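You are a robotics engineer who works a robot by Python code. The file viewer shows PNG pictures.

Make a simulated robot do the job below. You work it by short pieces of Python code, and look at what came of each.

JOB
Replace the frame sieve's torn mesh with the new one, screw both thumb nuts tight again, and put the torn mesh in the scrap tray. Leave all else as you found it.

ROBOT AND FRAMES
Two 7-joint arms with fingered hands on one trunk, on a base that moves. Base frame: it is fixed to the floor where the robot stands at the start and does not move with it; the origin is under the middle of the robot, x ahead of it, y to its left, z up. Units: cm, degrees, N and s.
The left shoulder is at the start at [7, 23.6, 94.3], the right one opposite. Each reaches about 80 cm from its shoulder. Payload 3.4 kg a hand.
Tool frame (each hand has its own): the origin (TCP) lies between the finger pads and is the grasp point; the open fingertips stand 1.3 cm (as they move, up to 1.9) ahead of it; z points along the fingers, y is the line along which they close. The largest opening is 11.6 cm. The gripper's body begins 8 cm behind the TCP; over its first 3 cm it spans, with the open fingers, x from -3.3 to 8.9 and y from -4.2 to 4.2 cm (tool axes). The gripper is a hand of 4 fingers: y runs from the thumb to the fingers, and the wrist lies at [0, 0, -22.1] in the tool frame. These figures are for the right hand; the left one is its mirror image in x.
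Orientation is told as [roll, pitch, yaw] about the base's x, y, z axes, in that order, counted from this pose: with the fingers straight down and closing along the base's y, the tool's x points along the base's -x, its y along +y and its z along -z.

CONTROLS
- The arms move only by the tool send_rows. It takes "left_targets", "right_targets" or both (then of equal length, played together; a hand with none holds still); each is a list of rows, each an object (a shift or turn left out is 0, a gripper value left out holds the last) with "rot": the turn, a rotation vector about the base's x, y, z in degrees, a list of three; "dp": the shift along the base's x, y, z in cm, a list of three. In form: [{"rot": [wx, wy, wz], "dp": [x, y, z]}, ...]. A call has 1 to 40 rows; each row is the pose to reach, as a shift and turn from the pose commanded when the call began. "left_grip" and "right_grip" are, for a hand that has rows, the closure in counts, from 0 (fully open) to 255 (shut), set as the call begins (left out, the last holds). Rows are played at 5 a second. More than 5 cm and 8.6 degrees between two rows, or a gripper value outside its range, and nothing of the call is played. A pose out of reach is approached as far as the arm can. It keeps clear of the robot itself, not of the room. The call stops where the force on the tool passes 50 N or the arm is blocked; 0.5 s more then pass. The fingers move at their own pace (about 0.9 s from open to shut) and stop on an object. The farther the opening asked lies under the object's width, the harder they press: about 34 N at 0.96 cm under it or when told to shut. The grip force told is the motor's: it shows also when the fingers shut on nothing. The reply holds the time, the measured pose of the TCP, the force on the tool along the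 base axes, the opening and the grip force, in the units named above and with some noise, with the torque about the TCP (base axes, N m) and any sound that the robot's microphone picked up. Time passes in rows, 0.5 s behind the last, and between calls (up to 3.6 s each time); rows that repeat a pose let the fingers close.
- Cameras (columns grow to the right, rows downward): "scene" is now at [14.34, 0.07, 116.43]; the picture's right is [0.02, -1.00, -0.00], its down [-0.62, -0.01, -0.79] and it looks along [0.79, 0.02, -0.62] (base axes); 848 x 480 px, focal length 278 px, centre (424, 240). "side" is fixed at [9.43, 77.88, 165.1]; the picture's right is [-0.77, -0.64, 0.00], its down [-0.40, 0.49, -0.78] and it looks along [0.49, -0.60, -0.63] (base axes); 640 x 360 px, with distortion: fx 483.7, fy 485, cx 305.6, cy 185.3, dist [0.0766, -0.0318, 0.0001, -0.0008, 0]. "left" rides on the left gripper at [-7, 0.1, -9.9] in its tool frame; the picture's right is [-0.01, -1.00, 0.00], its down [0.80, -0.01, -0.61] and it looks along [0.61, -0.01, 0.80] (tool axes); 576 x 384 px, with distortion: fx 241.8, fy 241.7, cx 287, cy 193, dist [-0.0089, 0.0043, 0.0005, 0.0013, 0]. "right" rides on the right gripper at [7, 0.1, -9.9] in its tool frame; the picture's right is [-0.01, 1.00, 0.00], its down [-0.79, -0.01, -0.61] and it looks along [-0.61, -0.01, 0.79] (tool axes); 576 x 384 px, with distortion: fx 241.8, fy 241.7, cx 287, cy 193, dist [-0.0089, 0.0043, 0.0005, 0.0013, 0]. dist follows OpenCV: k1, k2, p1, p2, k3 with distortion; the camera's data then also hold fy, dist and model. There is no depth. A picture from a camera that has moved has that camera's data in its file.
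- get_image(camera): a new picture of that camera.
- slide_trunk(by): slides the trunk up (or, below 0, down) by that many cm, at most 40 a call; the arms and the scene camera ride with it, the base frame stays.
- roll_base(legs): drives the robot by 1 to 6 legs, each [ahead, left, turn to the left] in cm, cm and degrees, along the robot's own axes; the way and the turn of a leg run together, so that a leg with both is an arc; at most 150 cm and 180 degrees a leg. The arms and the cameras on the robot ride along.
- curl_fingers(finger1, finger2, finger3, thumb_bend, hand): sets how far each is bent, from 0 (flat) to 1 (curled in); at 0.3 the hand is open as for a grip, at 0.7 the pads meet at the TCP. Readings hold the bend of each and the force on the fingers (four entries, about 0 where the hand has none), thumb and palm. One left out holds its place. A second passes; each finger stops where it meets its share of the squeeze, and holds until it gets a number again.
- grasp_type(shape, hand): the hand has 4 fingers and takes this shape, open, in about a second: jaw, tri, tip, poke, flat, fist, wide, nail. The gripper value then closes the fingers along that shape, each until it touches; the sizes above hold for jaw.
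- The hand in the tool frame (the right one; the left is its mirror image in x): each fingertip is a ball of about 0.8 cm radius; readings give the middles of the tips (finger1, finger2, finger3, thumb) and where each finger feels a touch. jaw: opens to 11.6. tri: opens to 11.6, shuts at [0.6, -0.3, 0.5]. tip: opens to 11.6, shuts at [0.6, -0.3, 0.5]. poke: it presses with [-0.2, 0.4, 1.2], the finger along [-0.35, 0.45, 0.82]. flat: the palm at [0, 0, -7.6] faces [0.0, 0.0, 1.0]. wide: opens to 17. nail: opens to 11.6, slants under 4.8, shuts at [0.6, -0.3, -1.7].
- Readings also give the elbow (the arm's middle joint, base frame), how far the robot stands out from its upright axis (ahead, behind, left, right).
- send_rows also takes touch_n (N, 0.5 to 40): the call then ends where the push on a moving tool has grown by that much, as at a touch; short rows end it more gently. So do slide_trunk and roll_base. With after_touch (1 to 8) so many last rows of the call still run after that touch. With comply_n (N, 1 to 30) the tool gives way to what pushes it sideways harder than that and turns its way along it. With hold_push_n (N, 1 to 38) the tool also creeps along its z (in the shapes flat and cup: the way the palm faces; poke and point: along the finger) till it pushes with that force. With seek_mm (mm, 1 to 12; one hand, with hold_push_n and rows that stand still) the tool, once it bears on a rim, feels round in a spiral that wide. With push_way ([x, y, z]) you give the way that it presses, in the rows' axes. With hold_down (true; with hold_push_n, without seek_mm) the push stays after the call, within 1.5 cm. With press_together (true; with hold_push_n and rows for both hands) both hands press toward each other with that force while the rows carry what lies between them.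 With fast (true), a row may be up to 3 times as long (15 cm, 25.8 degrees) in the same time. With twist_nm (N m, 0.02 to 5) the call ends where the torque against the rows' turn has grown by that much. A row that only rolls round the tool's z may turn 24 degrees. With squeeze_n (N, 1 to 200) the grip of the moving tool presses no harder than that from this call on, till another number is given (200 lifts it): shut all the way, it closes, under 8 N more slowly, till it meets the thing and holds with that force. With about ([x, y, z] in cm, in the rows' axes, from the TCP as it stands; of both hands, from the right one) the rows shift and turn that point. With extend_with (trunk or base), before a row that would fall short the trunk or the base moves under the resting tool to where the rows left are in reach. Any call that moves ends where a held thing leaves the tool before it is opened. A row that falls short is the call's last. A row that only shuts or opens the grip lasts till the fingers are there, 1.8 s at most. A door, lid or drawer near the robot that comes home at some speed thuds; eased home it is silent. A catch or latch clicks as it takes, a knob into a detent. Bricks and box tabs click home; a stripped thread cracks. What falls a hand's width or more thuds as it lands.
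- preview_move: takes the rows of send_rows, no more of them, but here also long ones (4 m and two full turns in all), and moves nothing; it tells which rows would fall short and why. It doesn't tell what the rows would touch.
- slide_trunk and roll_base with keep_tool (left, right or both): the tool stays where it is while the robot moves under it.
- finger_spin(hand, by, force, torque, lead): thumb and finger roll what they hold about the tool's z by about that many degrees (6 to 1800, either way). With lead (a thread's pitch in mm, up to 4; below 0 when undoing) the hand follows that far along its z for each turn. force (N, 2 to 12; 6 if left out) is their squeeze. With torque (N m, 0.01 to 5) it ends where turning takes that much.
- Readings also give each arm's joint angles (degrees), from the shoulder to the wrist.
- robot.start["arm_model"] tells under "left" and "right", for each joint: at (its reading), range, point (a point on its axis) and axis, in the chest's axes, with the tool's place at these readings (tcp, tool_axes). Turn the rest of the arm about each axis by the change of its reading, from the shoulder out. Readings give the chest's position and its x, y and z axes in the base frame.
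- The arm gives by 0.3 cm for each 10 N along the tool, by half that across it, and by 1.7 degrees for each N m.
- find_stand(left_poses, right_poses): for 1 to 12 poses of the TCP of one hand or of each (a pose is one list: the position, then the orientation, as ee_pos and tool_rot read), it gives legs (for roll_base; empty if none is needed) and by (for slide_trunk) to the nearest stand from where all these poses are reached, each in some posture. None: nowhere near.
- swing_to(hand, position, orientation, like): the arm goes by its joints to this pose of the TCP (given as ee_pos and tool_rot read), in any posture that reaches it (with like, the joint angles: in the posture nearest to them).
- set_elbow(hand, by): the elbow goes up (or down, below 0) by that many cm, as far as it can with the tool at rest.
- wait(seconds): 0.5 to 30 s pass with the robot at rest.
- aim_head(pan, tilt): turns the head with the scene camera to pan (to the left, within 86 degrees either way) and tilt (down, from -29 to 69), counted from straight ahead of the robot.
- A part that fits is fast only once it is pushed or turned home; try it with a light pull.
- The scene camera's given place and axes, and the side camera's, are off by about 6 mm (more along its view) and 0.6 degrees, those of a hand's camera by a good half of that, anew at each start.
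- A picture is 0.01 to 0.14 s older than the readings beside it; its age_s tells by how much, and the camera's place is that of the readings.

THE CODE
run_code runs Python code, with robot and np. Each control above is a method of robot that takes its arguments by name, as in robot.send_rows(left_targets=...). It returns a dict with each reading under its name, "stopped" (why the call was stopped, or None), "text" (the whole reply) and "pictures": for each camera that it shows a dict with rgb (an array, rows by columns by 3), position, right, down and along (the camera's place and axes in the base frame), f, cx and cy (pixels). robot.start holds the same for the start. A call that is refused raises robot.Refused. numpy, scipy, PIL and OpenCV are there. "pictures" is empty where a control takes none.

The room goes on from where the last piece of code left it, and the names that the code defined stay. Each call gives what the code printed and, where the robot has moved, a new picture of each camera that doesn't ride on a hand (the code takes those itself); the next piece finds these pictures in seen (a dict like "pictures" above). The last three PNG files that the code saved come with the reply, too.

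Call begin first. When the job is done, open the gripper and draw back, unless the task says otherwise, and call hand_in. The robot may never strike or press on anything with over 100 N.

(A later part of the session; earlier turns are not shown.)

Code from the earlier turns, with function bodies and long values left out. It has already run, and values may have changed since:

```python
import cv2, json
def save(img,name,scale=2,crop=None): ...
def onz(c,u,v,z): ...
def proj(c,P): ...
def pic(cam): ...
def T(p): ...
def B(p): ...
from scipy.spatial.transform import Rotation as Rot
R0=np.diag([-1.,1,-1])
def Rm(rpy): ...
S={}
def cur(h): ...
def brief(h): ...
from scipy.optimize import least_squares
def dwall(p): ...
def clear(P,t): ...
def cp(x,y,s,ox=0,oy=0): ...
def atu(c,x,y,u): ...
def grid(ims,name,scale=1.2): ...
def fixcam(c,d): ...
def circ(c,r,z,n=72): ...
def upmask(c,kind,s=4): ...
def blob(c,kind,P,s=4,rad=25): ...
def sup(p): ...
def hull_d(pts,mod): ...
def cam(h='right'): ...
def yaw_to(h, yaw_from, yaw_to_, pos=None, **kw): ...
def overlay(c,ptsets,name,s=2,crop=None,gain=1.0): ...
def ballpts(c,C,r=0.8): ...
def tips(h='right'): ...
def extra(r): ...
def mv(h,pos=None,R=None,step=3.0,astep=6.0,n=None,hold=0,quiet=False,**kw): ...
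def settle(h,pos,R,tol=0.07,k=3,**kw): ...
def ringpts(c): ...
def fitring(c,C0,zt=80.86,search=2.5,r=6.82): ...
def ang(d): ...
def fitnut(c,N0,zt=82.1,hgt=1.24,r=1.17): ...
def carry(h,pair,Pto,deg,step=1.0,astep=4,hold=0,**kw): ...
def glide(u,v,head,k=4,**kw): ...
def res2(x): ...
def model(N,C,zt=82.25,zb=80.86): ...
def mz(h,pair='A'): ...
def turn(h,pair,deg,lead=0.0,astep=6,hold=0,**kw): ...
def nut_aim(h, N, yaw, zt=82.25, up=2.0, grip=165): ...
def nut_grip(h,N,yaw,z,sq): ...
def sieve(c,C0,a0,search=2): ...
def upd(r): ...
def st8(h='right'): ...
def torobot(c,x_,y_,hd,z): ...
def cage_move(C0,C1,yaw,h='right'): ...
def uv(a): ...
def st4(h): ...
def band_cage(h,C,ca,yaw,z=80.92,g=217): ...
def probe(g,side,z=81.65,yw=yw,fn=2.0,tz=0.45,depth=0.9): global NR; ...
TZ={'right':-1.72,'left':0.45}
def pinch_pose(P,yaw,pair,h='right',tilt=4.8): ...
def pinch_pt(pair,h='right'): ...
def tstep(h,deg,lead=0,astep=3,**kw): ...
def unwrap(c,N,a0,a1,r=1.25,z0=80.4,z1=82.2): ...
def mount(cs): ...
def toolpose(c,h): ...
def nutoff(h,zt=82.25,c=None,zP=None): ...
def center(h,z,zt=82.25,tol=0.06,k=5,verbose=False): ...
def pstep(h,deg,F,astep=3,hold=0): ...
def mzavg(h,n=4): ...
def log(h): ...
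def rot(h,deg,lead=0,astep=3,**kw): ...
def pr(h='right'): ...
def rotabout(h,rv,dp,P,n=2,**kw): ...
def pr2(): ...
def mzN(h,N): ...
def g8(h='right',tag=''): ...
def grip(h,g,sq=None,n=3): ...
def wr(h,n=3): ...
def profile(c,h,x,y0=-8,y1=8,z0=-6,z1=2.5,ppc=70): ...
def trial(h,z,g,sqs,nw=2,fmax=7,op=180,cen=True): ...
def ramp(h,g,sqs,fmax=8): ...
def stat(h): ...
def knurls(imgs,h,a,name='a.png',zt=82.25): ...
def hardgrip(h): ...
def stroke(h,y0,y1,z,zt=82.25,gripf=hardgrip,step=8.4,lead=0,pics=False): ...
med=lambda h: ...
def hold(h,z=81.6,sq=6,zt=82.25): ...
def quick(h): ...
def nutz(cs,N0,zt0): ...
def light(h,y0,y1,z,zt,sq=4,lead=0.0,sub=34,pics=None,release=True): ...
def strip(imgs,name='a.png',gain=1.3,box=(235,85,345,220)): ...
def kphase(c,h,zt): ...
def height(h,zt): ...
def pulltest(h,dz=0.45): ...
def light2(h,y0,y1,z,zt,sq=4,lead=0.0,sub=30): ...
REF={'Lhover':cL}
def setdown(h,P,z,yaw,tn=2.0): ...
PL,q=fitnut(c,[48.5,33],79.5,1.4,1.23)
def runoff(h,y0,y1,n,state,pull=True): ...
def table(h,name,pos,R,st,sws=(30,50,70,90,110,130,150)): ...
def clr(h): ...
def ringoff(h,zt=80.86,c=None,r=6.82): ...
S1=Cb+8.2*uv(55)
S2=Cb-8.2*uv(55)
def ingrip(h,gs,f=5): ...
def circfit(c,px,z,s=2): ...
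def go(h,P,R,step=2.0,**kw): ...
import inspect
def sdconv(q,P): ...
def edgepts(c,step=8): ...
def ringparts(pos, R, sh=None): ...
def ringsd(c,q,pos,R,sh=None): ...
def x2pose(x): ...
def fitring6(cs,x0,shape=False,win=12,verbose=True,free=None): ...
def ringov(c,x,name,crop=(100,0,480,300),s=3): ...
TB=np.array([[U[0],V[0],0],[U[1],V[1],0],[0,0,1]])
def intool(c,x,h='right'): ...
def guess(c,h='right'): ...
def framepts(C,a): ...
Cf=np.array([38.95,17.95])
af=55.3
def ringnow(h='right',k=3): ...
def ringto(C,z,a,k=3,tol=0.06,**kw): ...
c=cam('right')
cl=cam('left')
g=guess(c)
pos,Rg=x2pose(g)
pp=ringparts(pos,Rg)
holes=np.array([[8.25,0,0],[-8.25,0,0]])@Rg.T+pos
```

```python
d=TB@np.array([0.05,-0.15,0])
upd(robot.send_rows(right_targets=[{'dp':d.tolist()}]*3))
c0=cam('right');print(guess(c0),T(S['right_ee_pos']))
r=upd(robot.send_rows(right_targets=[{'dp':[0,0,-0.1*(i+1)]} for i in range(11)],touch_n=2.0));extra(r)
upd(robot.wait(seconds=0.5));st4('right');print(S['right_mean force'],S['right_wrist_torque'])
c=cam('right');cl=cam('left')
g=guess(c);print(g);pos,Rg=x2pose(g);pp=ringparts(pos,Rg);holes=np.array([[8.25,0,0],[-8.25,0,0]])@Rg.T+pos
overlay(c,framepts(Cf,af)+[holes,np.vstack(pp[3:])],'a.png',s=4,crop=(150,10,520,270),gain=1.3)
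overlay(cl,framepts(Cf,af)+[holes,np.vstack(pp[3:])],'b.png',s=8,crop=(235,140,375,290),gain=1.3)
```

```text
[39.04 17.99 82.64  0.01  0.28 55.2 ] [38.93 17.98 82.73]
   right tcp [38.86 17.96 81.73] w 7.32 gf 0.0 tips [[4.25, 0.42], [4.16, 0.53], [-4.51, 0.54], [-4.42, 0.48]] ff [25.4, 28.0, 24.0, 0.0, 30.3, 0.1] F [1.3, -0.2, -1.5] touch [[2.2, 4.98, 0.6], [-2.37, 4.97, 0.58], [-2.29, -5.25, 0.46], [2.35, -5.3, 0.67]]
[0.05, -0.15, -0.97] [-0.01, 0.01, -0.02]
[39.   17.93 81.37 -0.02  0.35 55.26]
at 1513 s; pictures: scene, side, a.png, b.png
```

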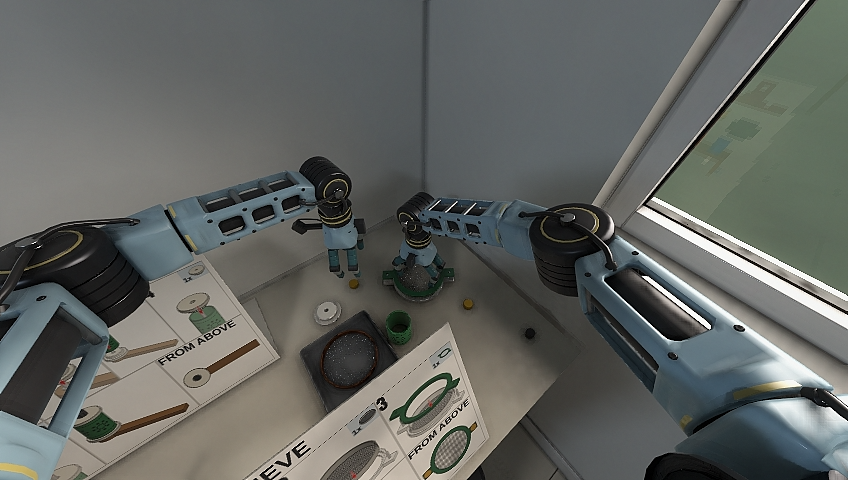

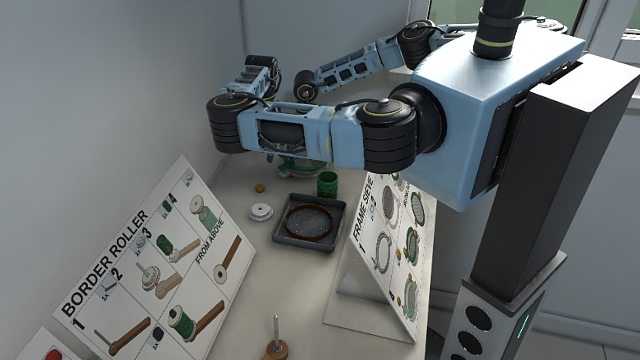

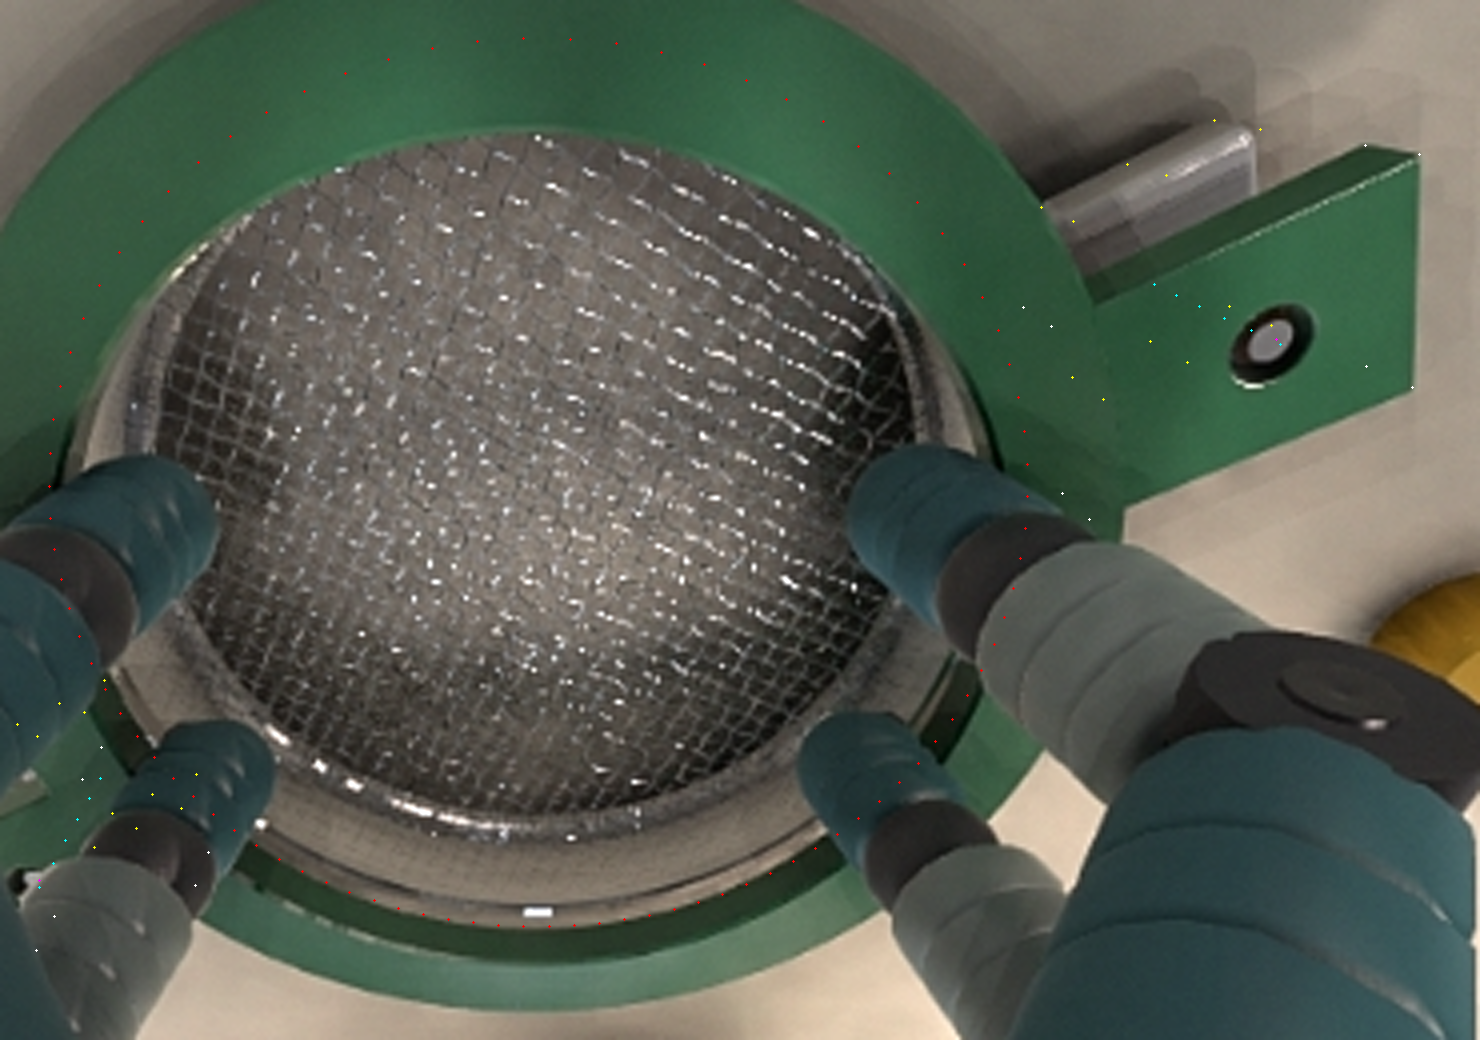

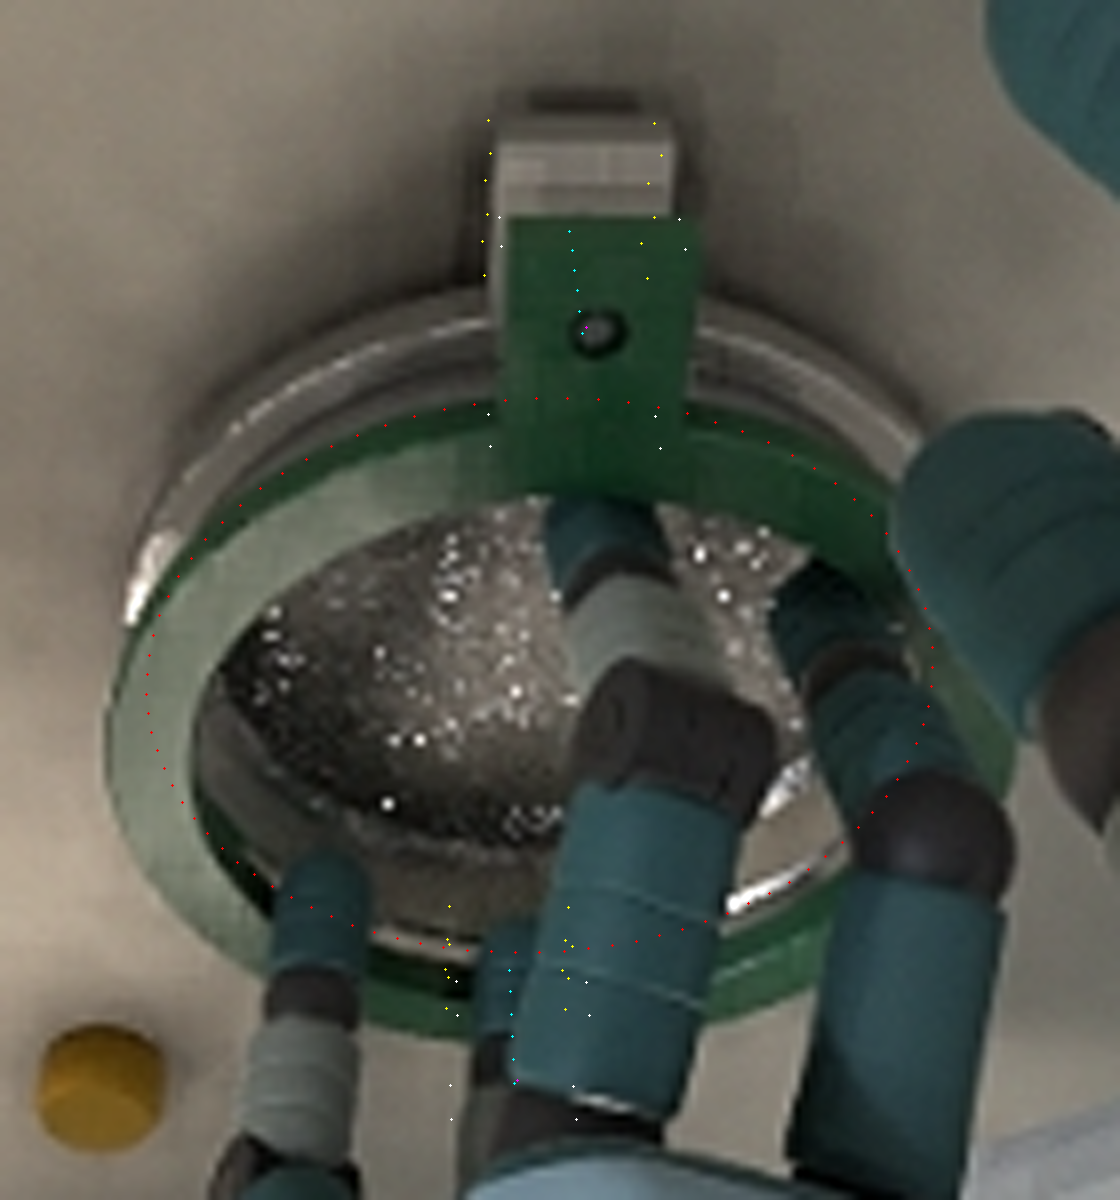

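```python
r=upd(robot.send_rows(right_targets=[{'dp':[0,0,-0.1*(i+1)]} for i in range(10)],touch_n=2.5));extra(r)
upd(robot.wait(seconds=0.5));st4('right');print(S['right_mean force'],S['right_wrist_torque']);print(guess(cam('right')))
grip('right',95,n=3);grip('right',130,n=3);st4('right')
p,R=cur('right');mv('right',p+[0,0,2],R,step=0.5,quiet=True,touch_n=3);mv('right',p+[0,0,6.5],R,step=1.5,hold=1,quiet=True)
c=cam('right');cl=cam('left');REF['ring_back']=(c,cl)
x5=fitring6([c],[*Cf,80.86,0,0,af]);ringov(c,x5,'a.png',crop=(120,0,460,240),s=4)
save(np.clip(cl['rgb']*1.3,0,255).astype(np.uint8),'b.png',8,crop=(235,140,375,290))
sc=pic('scene');save(np.clip(sc['rgb']*1.5,0,255).astype(np.uint8),'c.png',8,crop=(370,235,480,325))
```

```text
>> ["stopped in row 10 (right hand): the force on the tool changed by as much as was asked; the commanded pose now lies on the row's line, as far along as the tool got"]
   right tcp [38.9  17.93 81.03] w 7.31 gf 0.1 tips [[4.25, 0.42], [4.16, 0.53], [-4.62, 0.45], [-4.52, 0.53]] ff [25.7, 28.0, 23.3, 0.0, 30.1, 0.0] F [0.4, -0.2, 0.4] touch [[2.28, 5.06, 0.46], [-2.23, 4.91, 0.6], [-2.24, -5.28, 0.53], [2.28, -5.33, 0.6]]
[0.35, -0.42, -0.16] [-0.05, -0.01, -0.01]
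[38.98 17.82 80.79 -0.09  0.41 55.21]
   right tcp [38.9  17.93 81.03] w 4.38 gf 0.0 tips [[2.48, 0.26], [2.5, 0.37], [-2.69, 0.35], [-3.08, 0.43]] ff [0.0, 0.1, 0.0, 0.1, 0.1, 0.0] F [0.7, -0.5, 0.2] touch None
fit [39.01 17.93 80.84 -0.14 -0.54 54.47] n 389 rms 0.73
at 1524 s; pictures: scene, side, a.png, b.png, c.png
```

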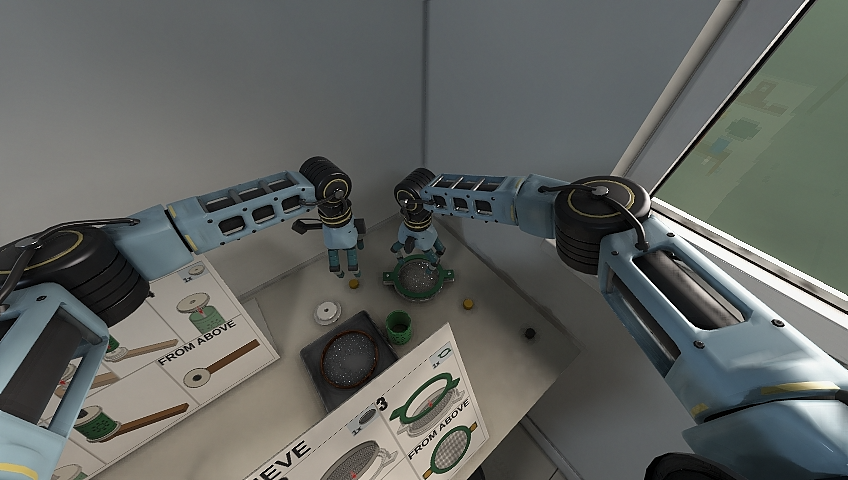

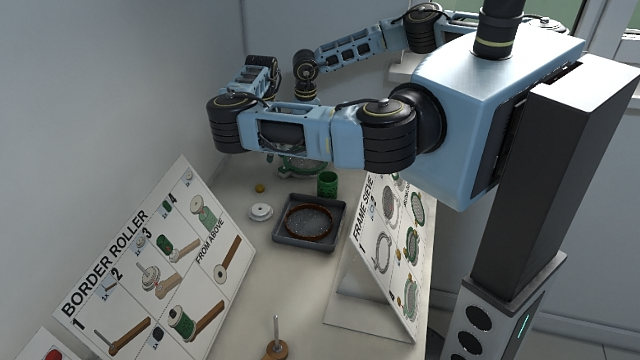

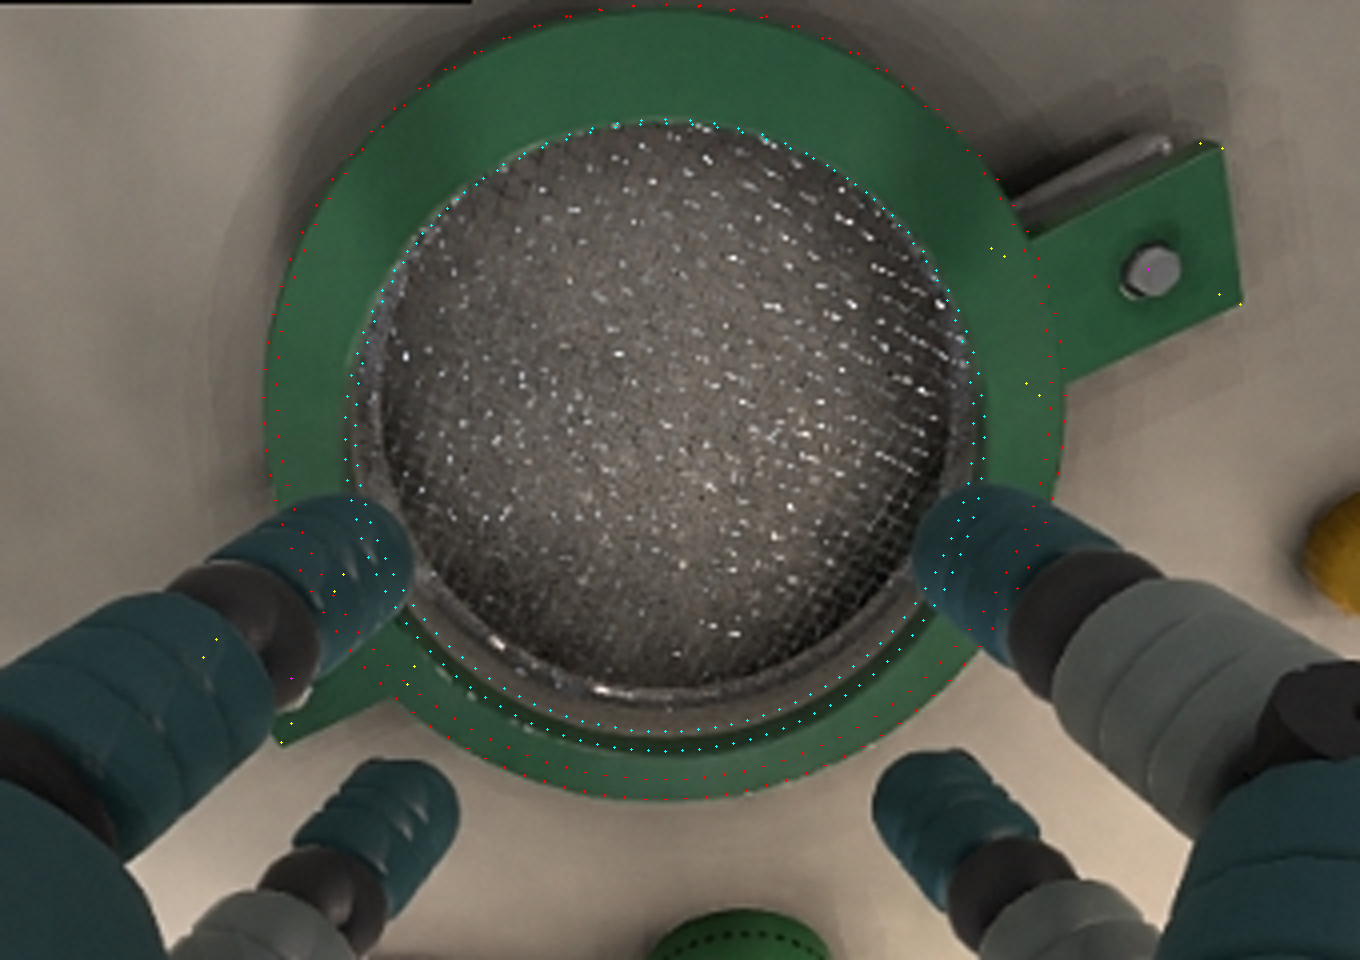

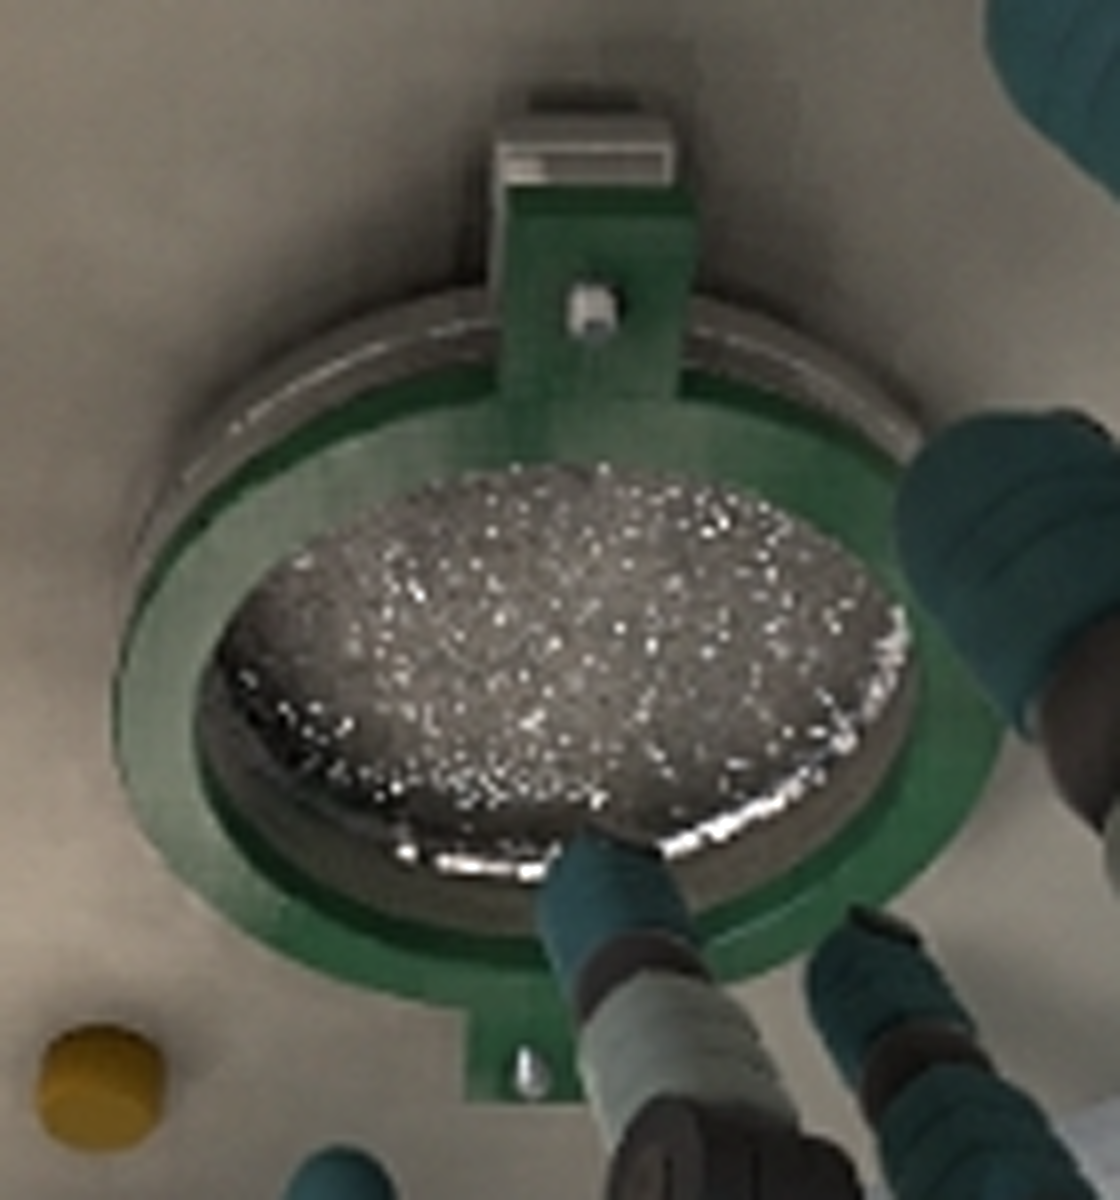

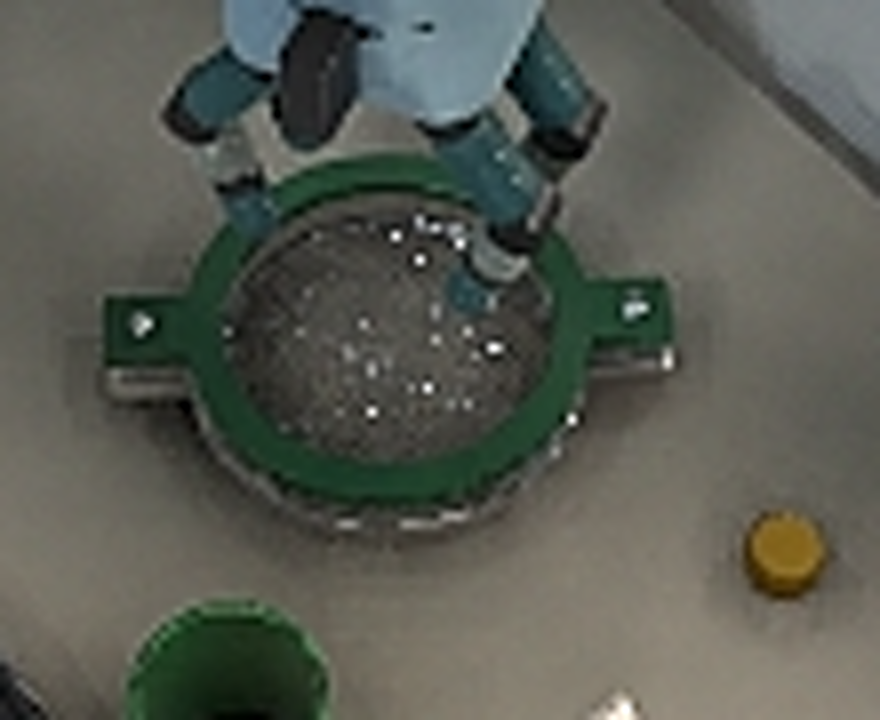

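```python
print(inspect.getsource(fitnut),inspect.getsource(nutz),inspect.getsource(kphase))
mv('right',B([33,13,90]),Rm([0,0,80]),step=1.5,astep=8,quiet=True);clr('right')
for h in('left','right'):
    upd(robot.grasp_type(shape='nail',hand=h));TZ[h]=-1.75;grip(h,186,200,n=5);print(h,S[h+'_fingertips'],S[h+'_width'])
p,R=pinch_pose([*PL,83],90,'A','left');mv('left',p,R,step=1.5,hold=1,quiet=True);clr('left')
print(nutoff('left',79.5))
cl=cam('left');overlay(cl,[circ(PL,1.25,79.5,24)],'a.png',s=3,gain=1.3,crop=(140,0,440,300))
```

```text
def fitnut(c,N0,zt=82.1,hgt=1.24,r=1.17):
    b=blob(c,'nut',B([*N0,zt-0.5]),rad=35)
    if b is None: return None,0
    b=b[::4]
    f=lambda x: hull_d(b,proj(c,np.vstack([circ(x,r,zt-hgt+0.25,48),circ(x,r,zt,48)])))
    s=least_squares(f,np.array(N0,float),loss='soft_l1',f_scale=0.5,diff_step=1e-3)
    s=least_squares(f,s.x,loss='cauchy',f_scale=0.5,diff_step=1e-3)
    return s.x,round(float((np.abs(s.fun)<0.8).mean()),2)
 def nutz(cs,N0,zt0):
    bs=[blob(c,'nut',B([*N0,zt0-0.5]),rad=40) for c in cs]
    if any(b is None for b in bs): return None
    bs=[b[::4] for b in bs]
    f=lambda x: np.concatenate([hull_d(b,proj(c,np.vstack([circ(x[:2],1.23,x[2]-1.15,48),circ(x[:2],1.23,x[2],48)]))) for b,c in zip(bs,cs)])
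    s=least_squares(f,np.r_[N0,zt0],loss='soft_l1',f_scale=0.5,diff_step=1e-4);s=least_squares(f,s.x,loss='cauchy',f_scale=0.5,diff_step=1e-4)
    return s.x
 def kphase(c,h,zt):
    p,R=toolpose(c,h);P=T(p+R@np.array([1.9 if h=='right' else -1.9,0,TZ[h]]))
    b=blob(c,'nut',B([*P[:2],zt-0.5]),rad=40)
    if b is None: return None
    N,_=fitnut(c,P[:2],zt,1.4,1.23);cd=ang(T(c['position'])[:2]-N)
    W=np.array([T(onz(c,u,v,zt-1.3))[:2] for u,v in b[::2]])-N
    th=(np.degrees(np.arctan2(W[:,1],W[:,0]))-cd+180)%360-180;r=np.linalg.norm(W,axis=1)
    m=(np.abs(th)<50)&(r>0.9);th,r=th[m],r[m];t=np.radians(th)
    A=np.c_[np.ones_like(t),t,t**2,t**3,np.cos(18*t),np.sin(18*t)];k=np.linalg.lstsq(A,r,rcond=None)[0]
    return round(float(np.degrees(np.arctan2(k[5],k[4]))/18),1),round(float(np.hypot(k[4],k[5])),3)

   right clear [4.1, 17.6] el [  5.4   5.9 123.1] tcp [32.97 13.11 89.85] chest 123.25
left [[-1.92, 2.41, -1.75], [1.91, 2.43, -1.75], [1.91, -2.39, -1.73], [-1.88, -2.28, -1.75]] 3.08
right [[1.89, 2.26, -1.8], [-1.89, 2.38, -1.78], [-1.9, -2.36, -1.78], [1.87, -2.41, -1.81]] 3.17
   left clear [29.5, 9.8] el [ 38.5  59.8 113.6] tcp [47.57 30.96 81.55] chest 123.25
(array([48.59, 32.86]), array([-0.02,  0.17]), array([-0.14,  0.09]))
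at 1536 s; pictures: scene, side, a.png
```

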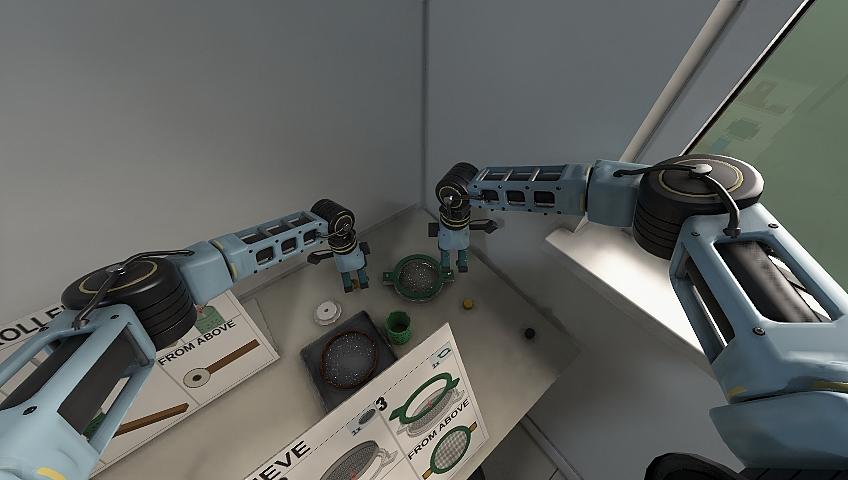

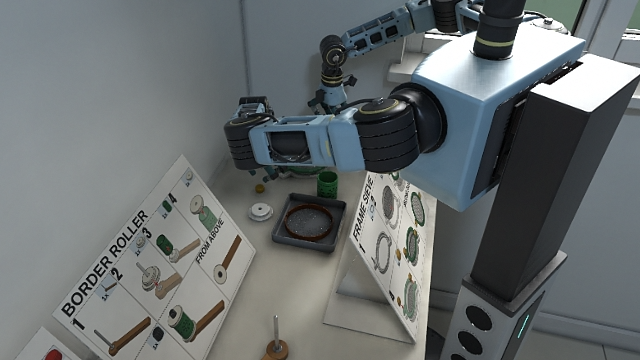

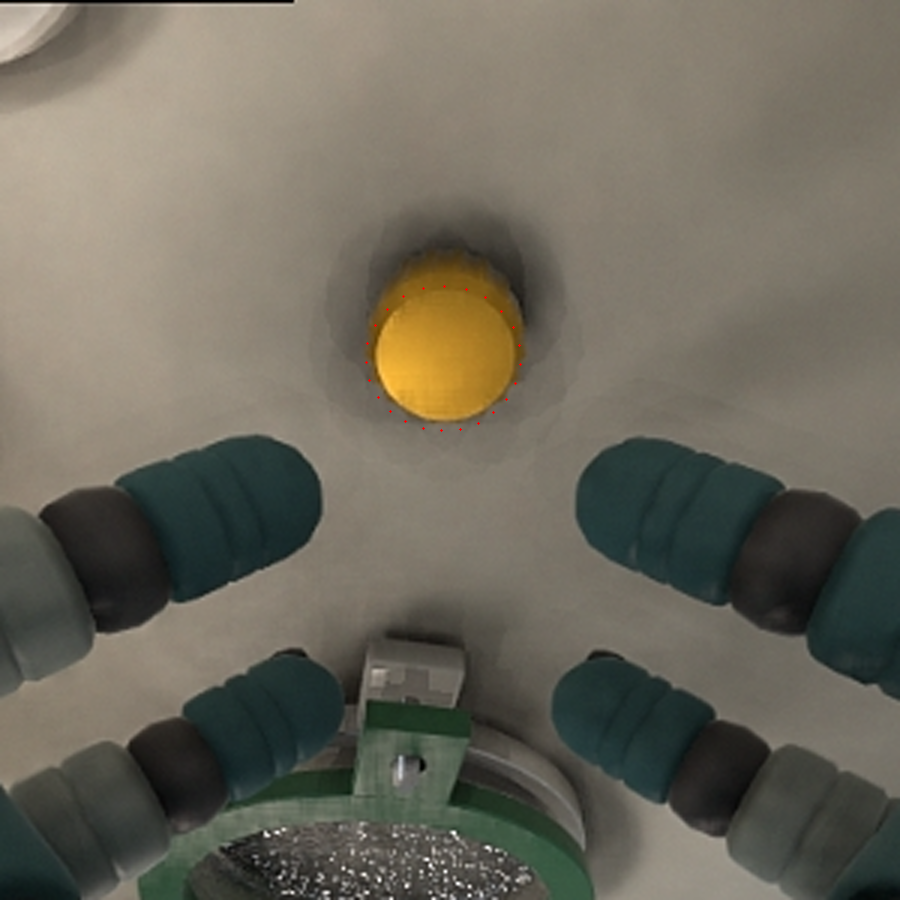

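```python
def picknut(h,N,yaw,zg=79.08):
    p,R=pinch_pose([*N,80.6],yaw,'A',h);mv(h,p,R,step=0.8,quiet=True,touch_n=3);assert not S['stopped']
    print(center(h,80.6,79.5,tol=0.07))
    dz=zg-pinch_pt('A',h)[2]
    r=upd(robot.send_rows(**{h+'_targets':[{'dp':[0,0,dz*(i+1)/8]} for i in range(8)]},touch_n=2.5));extra(r)
    print(center(h,zg,79.5,tol=0.06));g8(h,'before')
    return ramp(h,232,[4],fmax=5)
ok=picknut('left',[48.57,32.8],90);print(ok)
c0=cam('left')
if ok:
    upd(robot.send_rows(left_targets=[{'dp':[0,0,0.5*(i+1)]} for i in range(4)]));g8('left','lifted')
c1=cam('left');strip([c0,c1,REF['Lhover'] if isinstance(REF['Lhover'],dict) else REF['Lhover'][0]],box=(220,80,360,260))
```

```text
(array([48.51, 32.95]), array([-0.03,  0.03]))
(array([48.52, 32.89]), array([-0.  ,  0.04]))
before z 79.06 yaw 90.1 y 2.41 -2.28 tz -1.75 -1.75 B y 2.41 rel [None, None] ff 0.1 0.1 gf 0.0 F [0.1, -0.2, 0.7] Mz 0.012 
  sq4 z 79.04 yaw 90.2 y 1.73 -1.98 tz -1.74 -1.69 B y 1.41 rel [[0.03, -0.51, -0.08], [-0.07, 0.62, 0.07]] ff 4.5 4.5 gf 4.1 F [0.21, -0.22, 0.23] Mz 0.0 
True
lifted z 81.15 yaw 90.2 y 1.73 -1.98 tz -1.74 -1.69 B y 1.41 rel [[0.11, -0.54, 0.04], [-0.04, 0.7, -0.01]] ff 4.4 4.4 gf 3.7 F [-0.2, -0.3, -0.2] Mz -0.024
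at 1542 s; pictures: scene, side, a.png
```

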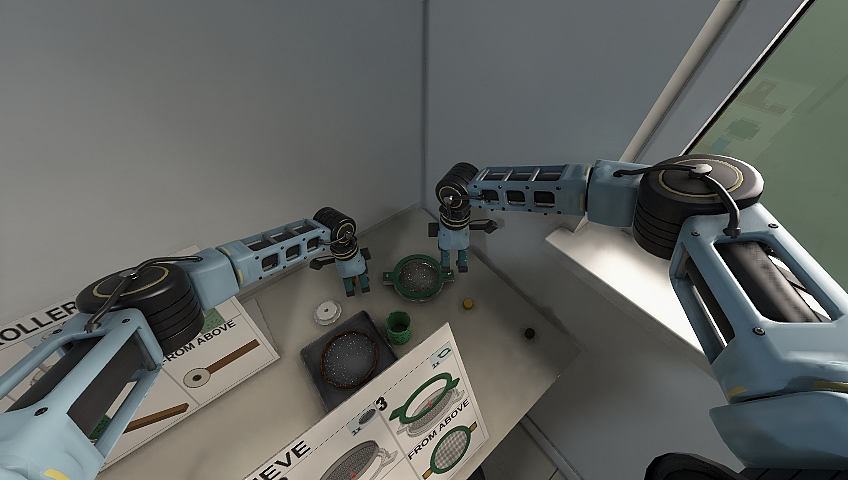

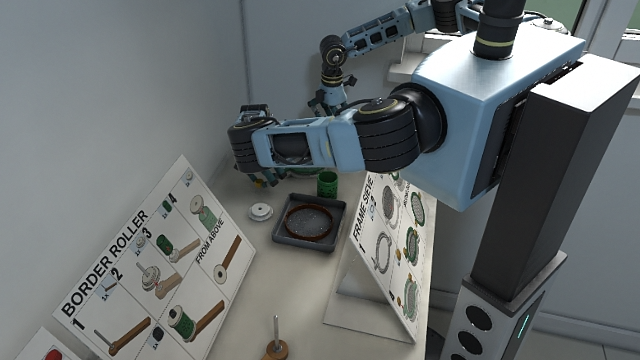

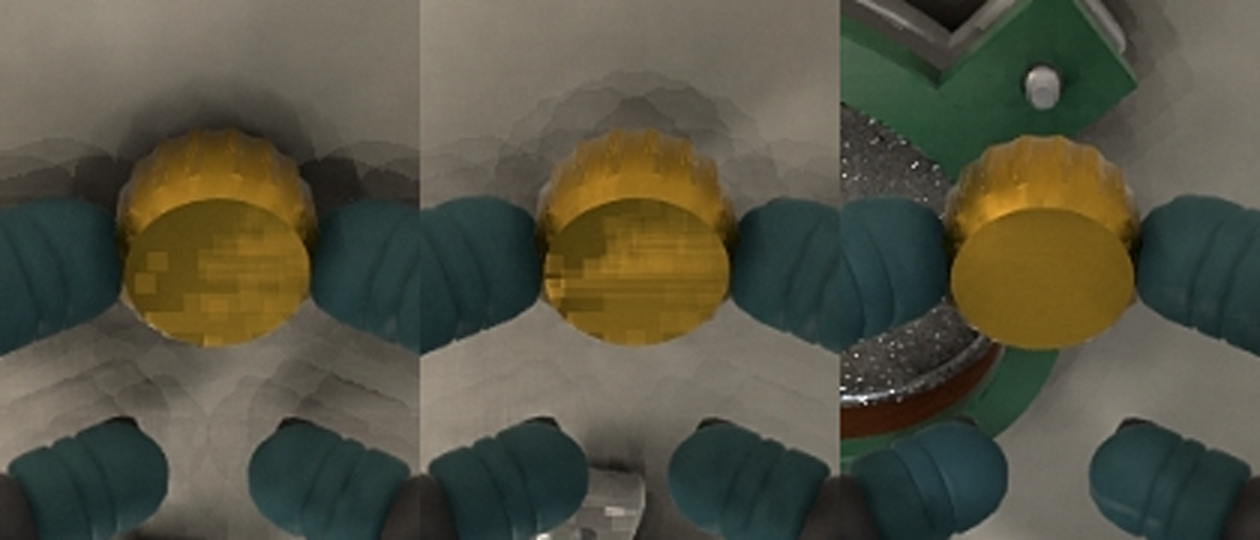

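```python
def studpx(c,P,zt=81.4,rad=14):
    # bright grey blob inside the green lug
    u0,v0=proj(c,B([*P,zt]))[0];s=4
    x0,y0=int(u0-rad),int(v0-rad)
    a=cv2.resize(np.ascontiguousarray(c['rgb'][y0:y0+2*rad+1,x0:x0+2*rad+1]),None,fx=s,fy=s,interpolation=cv2.INTER_CUBIC).astype(float)
    return a,(x0,y0)
print([ (k,np.round(Rot.from_matrix(toolpose(REF[k],h)[1]@R0.T).as_euler('xyz',degrees=True),1),T(toolpose(REF[k],h)[0])) for k,h in(('Lhover','left'),('Rhover','right'))])
p,R=pinch_pose([48.5,32.8,85.3],90,'A','left');mv('left',p,R,step=1.2,quiet=True)
p,R=pinch_pose([43.7,24.65,85.3],140,'A','left');mv('left',p,R,step=1.5,astep=7,hold=1,quiet=True);g8('left');clr('left')
cl=cam('left');pp_,RR=toolpose(cl,'left');Pn=T(pp_+RR@np.array([-1.9,0,TZ['left']]));N,q=fitnut(cl,Pn[:2],Pn[2]+0.45,1.4,1.23);print(Pn,N,q)
overlay(cl,[circ(N,1.23,Pn[2]+0.45,24),circ(N,0.3,81.4,12),circ(N,0.42,80.86,12)],'a.png',s=8,gain=1.3,crop=(230,70,350,220))
c=cam('right');save(np.clip(c['rgb']*1.3,0,255).astype(np.uint8),'b.png',2)
```

```text
[('Lhover', array([  0.1,   4.6, 129.9]), array([45.24, 23.  , 85.01])), ('Rhover', array([ -0.2,  -5. , 135.2]), array([33.53, 13.06, 84.93]))]
 z 85.32 yaw 140.0 y 1.73 -1.98 tz -1.74 -1.69 B y 1.41 rel [[0.13, -0.54, 0.05], [-0.14, 0.73, 0.02]] ff 4.3 4.3 gf 3.6 F [-0.3, -0.4, -1.1] Mz -0.01 
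   left clear [21.1, 9.4] el [ 35.3  52.5 114. ] tcp [44.62 22.51 83.73] chest 123.25
[43.83 24.56 85.24] [43.87 24.6 ] 0.21
at 1546 s; pictures: scene, side, a.png, b.png
```

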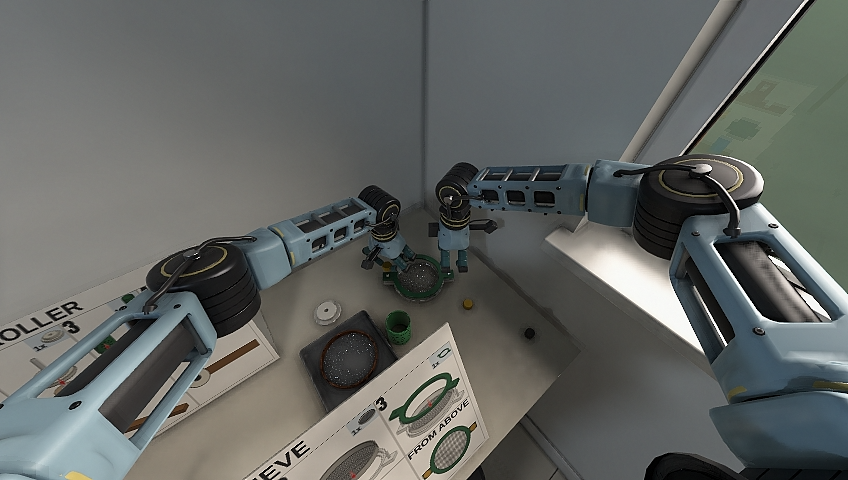

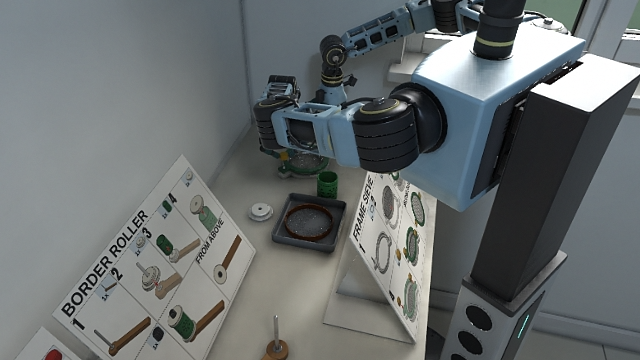

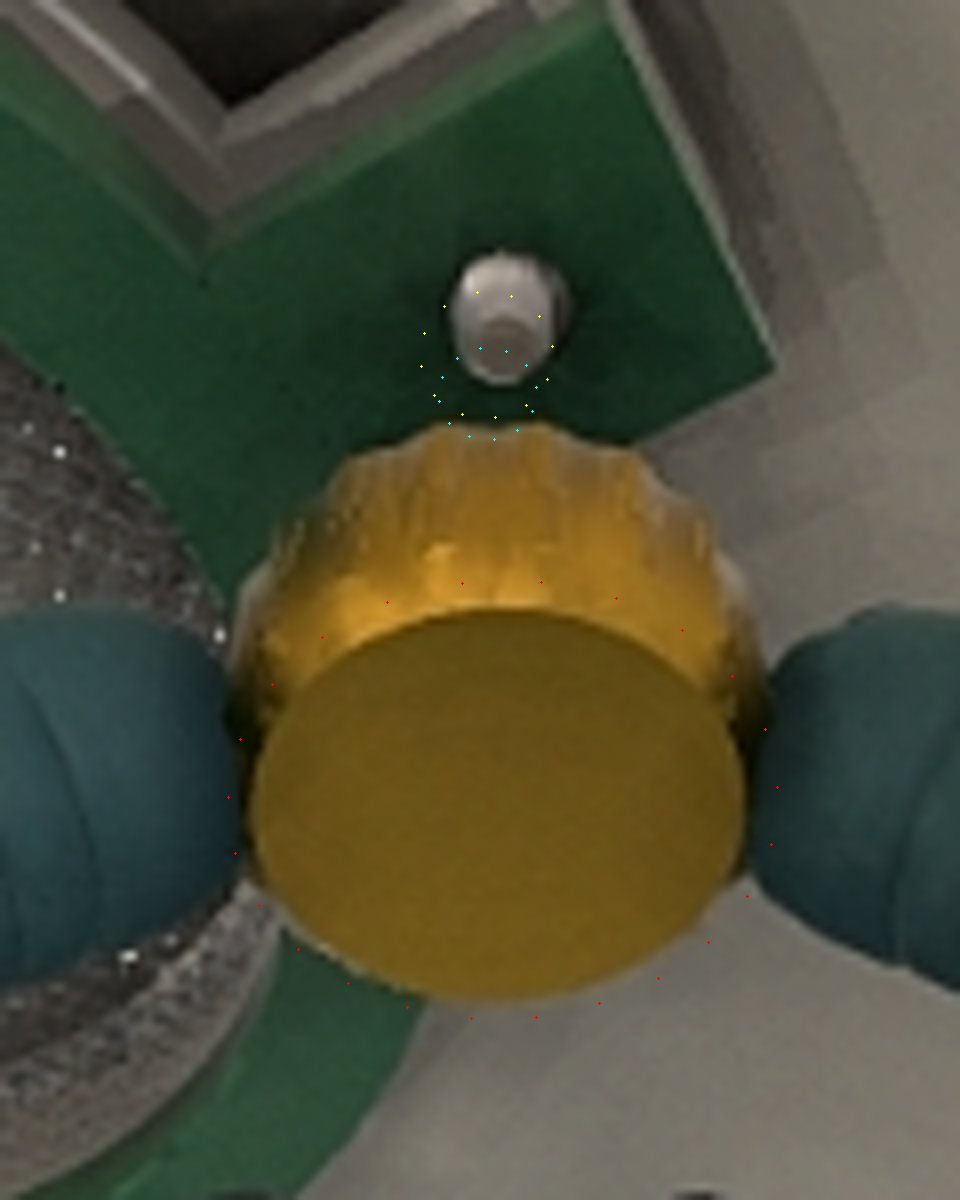

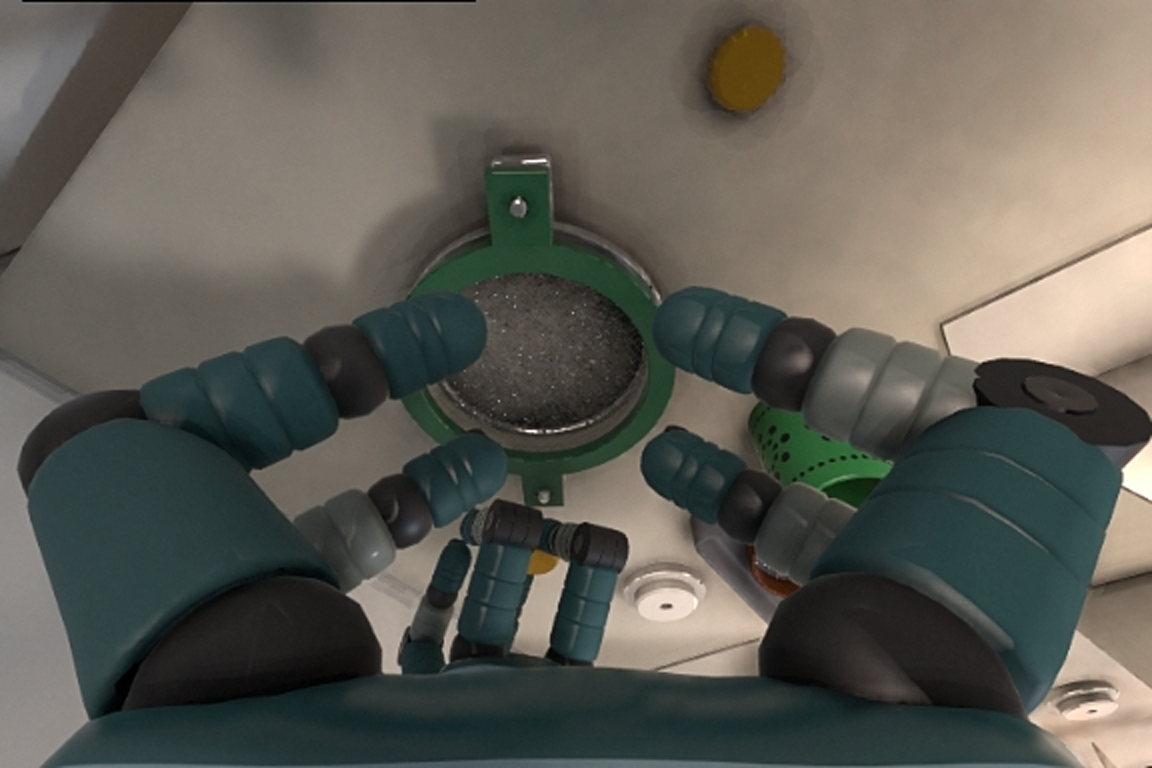

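```python
def topfit(c,pts,r=1.1,z0=85.7):
    # ellipse extremes of the nut's flat top -> centre and height
    x0=T(onz(c,*np.mean(pts,0),z0))
    f=lambda x: hull_d(np.array(pts,float),proj(c,circ(x[:2],r,x[2],90)))
    return least_squares(f,x0,diff_step=1e-4).x
cv=lambda P,s,o:(np.array(P,float)+0.5)/s-0.5+o
pts=cv([(253,805),(747,800),(500,607),(500,1000),(330,665),(670,660),(330,945),(672,940)],8,[230,70])
for r_ in(1.08,1.12): print(r_,topfit(cl,pts,r_))
st=T(onz(cl,*cv((503,349),8,[230,70]),81.4));print('stud',st,'pinch',Pn)
Lh=REF['Lhover'];save(np.clip(Lh['rgb']*1.3,0,255).astype(np.uint8),'a.png',8,crop=(230,70,350,220))
pp_,RR=toolpose(Lh,'left');print('ref pinch',T(pp_+RR@np.array([-1.9,0,TZ['left']])))
```

```text
1.08 [43.81 24.69 85.82]
1.12 [43.9  24.52 85.57]
stud [43.82 24.9  81.4 ] pinch [43.83 24.56 85.24]
ref pinch [44.72 24.97 86.61]
at 1546 s; pictures: a.png
```

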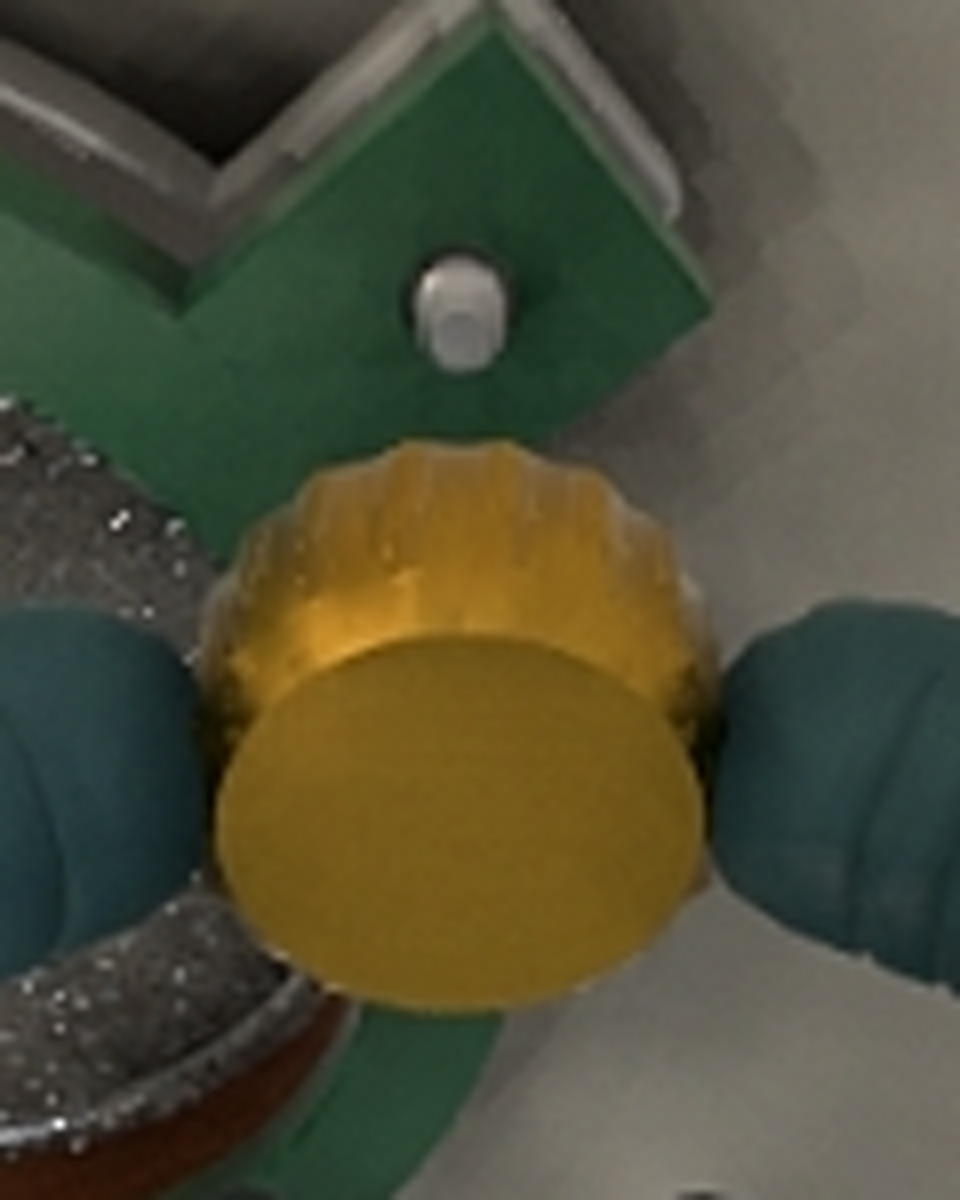

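```python
print(T(onz(Lh,*cv((462,341),8,[230,70]),81.4)))
def shift(h,d,n=3,**kw):
    r=upd(robot.send_rows(**{h+'_targets':[{'dp':(TB@np.array(d,float)).tolist()}]*n},**kw));extra(r);return r
def hoverpic(h,name='a.png',dz=0.45):
    cl=cam(h);pp_,RR=toolpose(cl,h);Pn=T(pp_+RR@np.array([-1.9 if h=='left' else 1.9,0,TZ[h]]));N,q=fitnut(cl,Pn[:2],Pn[2]+dz,1.4,1.23);print('pinch',Pn,'nut',N,q)
    overlay(cl,[circ(N,1.1,Pn[2]+dz,24),circ(N,0.2,81.4,12),circ(N,0.42,80.86,12)],name,s=8,gain=1.3,crop=(230,70,350,220));return cl,N,Pn
shift('left',[-0.04,0.3,0.2])
cl,N,Pn=hoverpic('left')
```

```text
[44.67 24.69 81.4 ]
pinch [43.6  24.78 85.62] nut [43.65 24.83] 0.2
at 1547 s; pictures: scene, side, a.png
```

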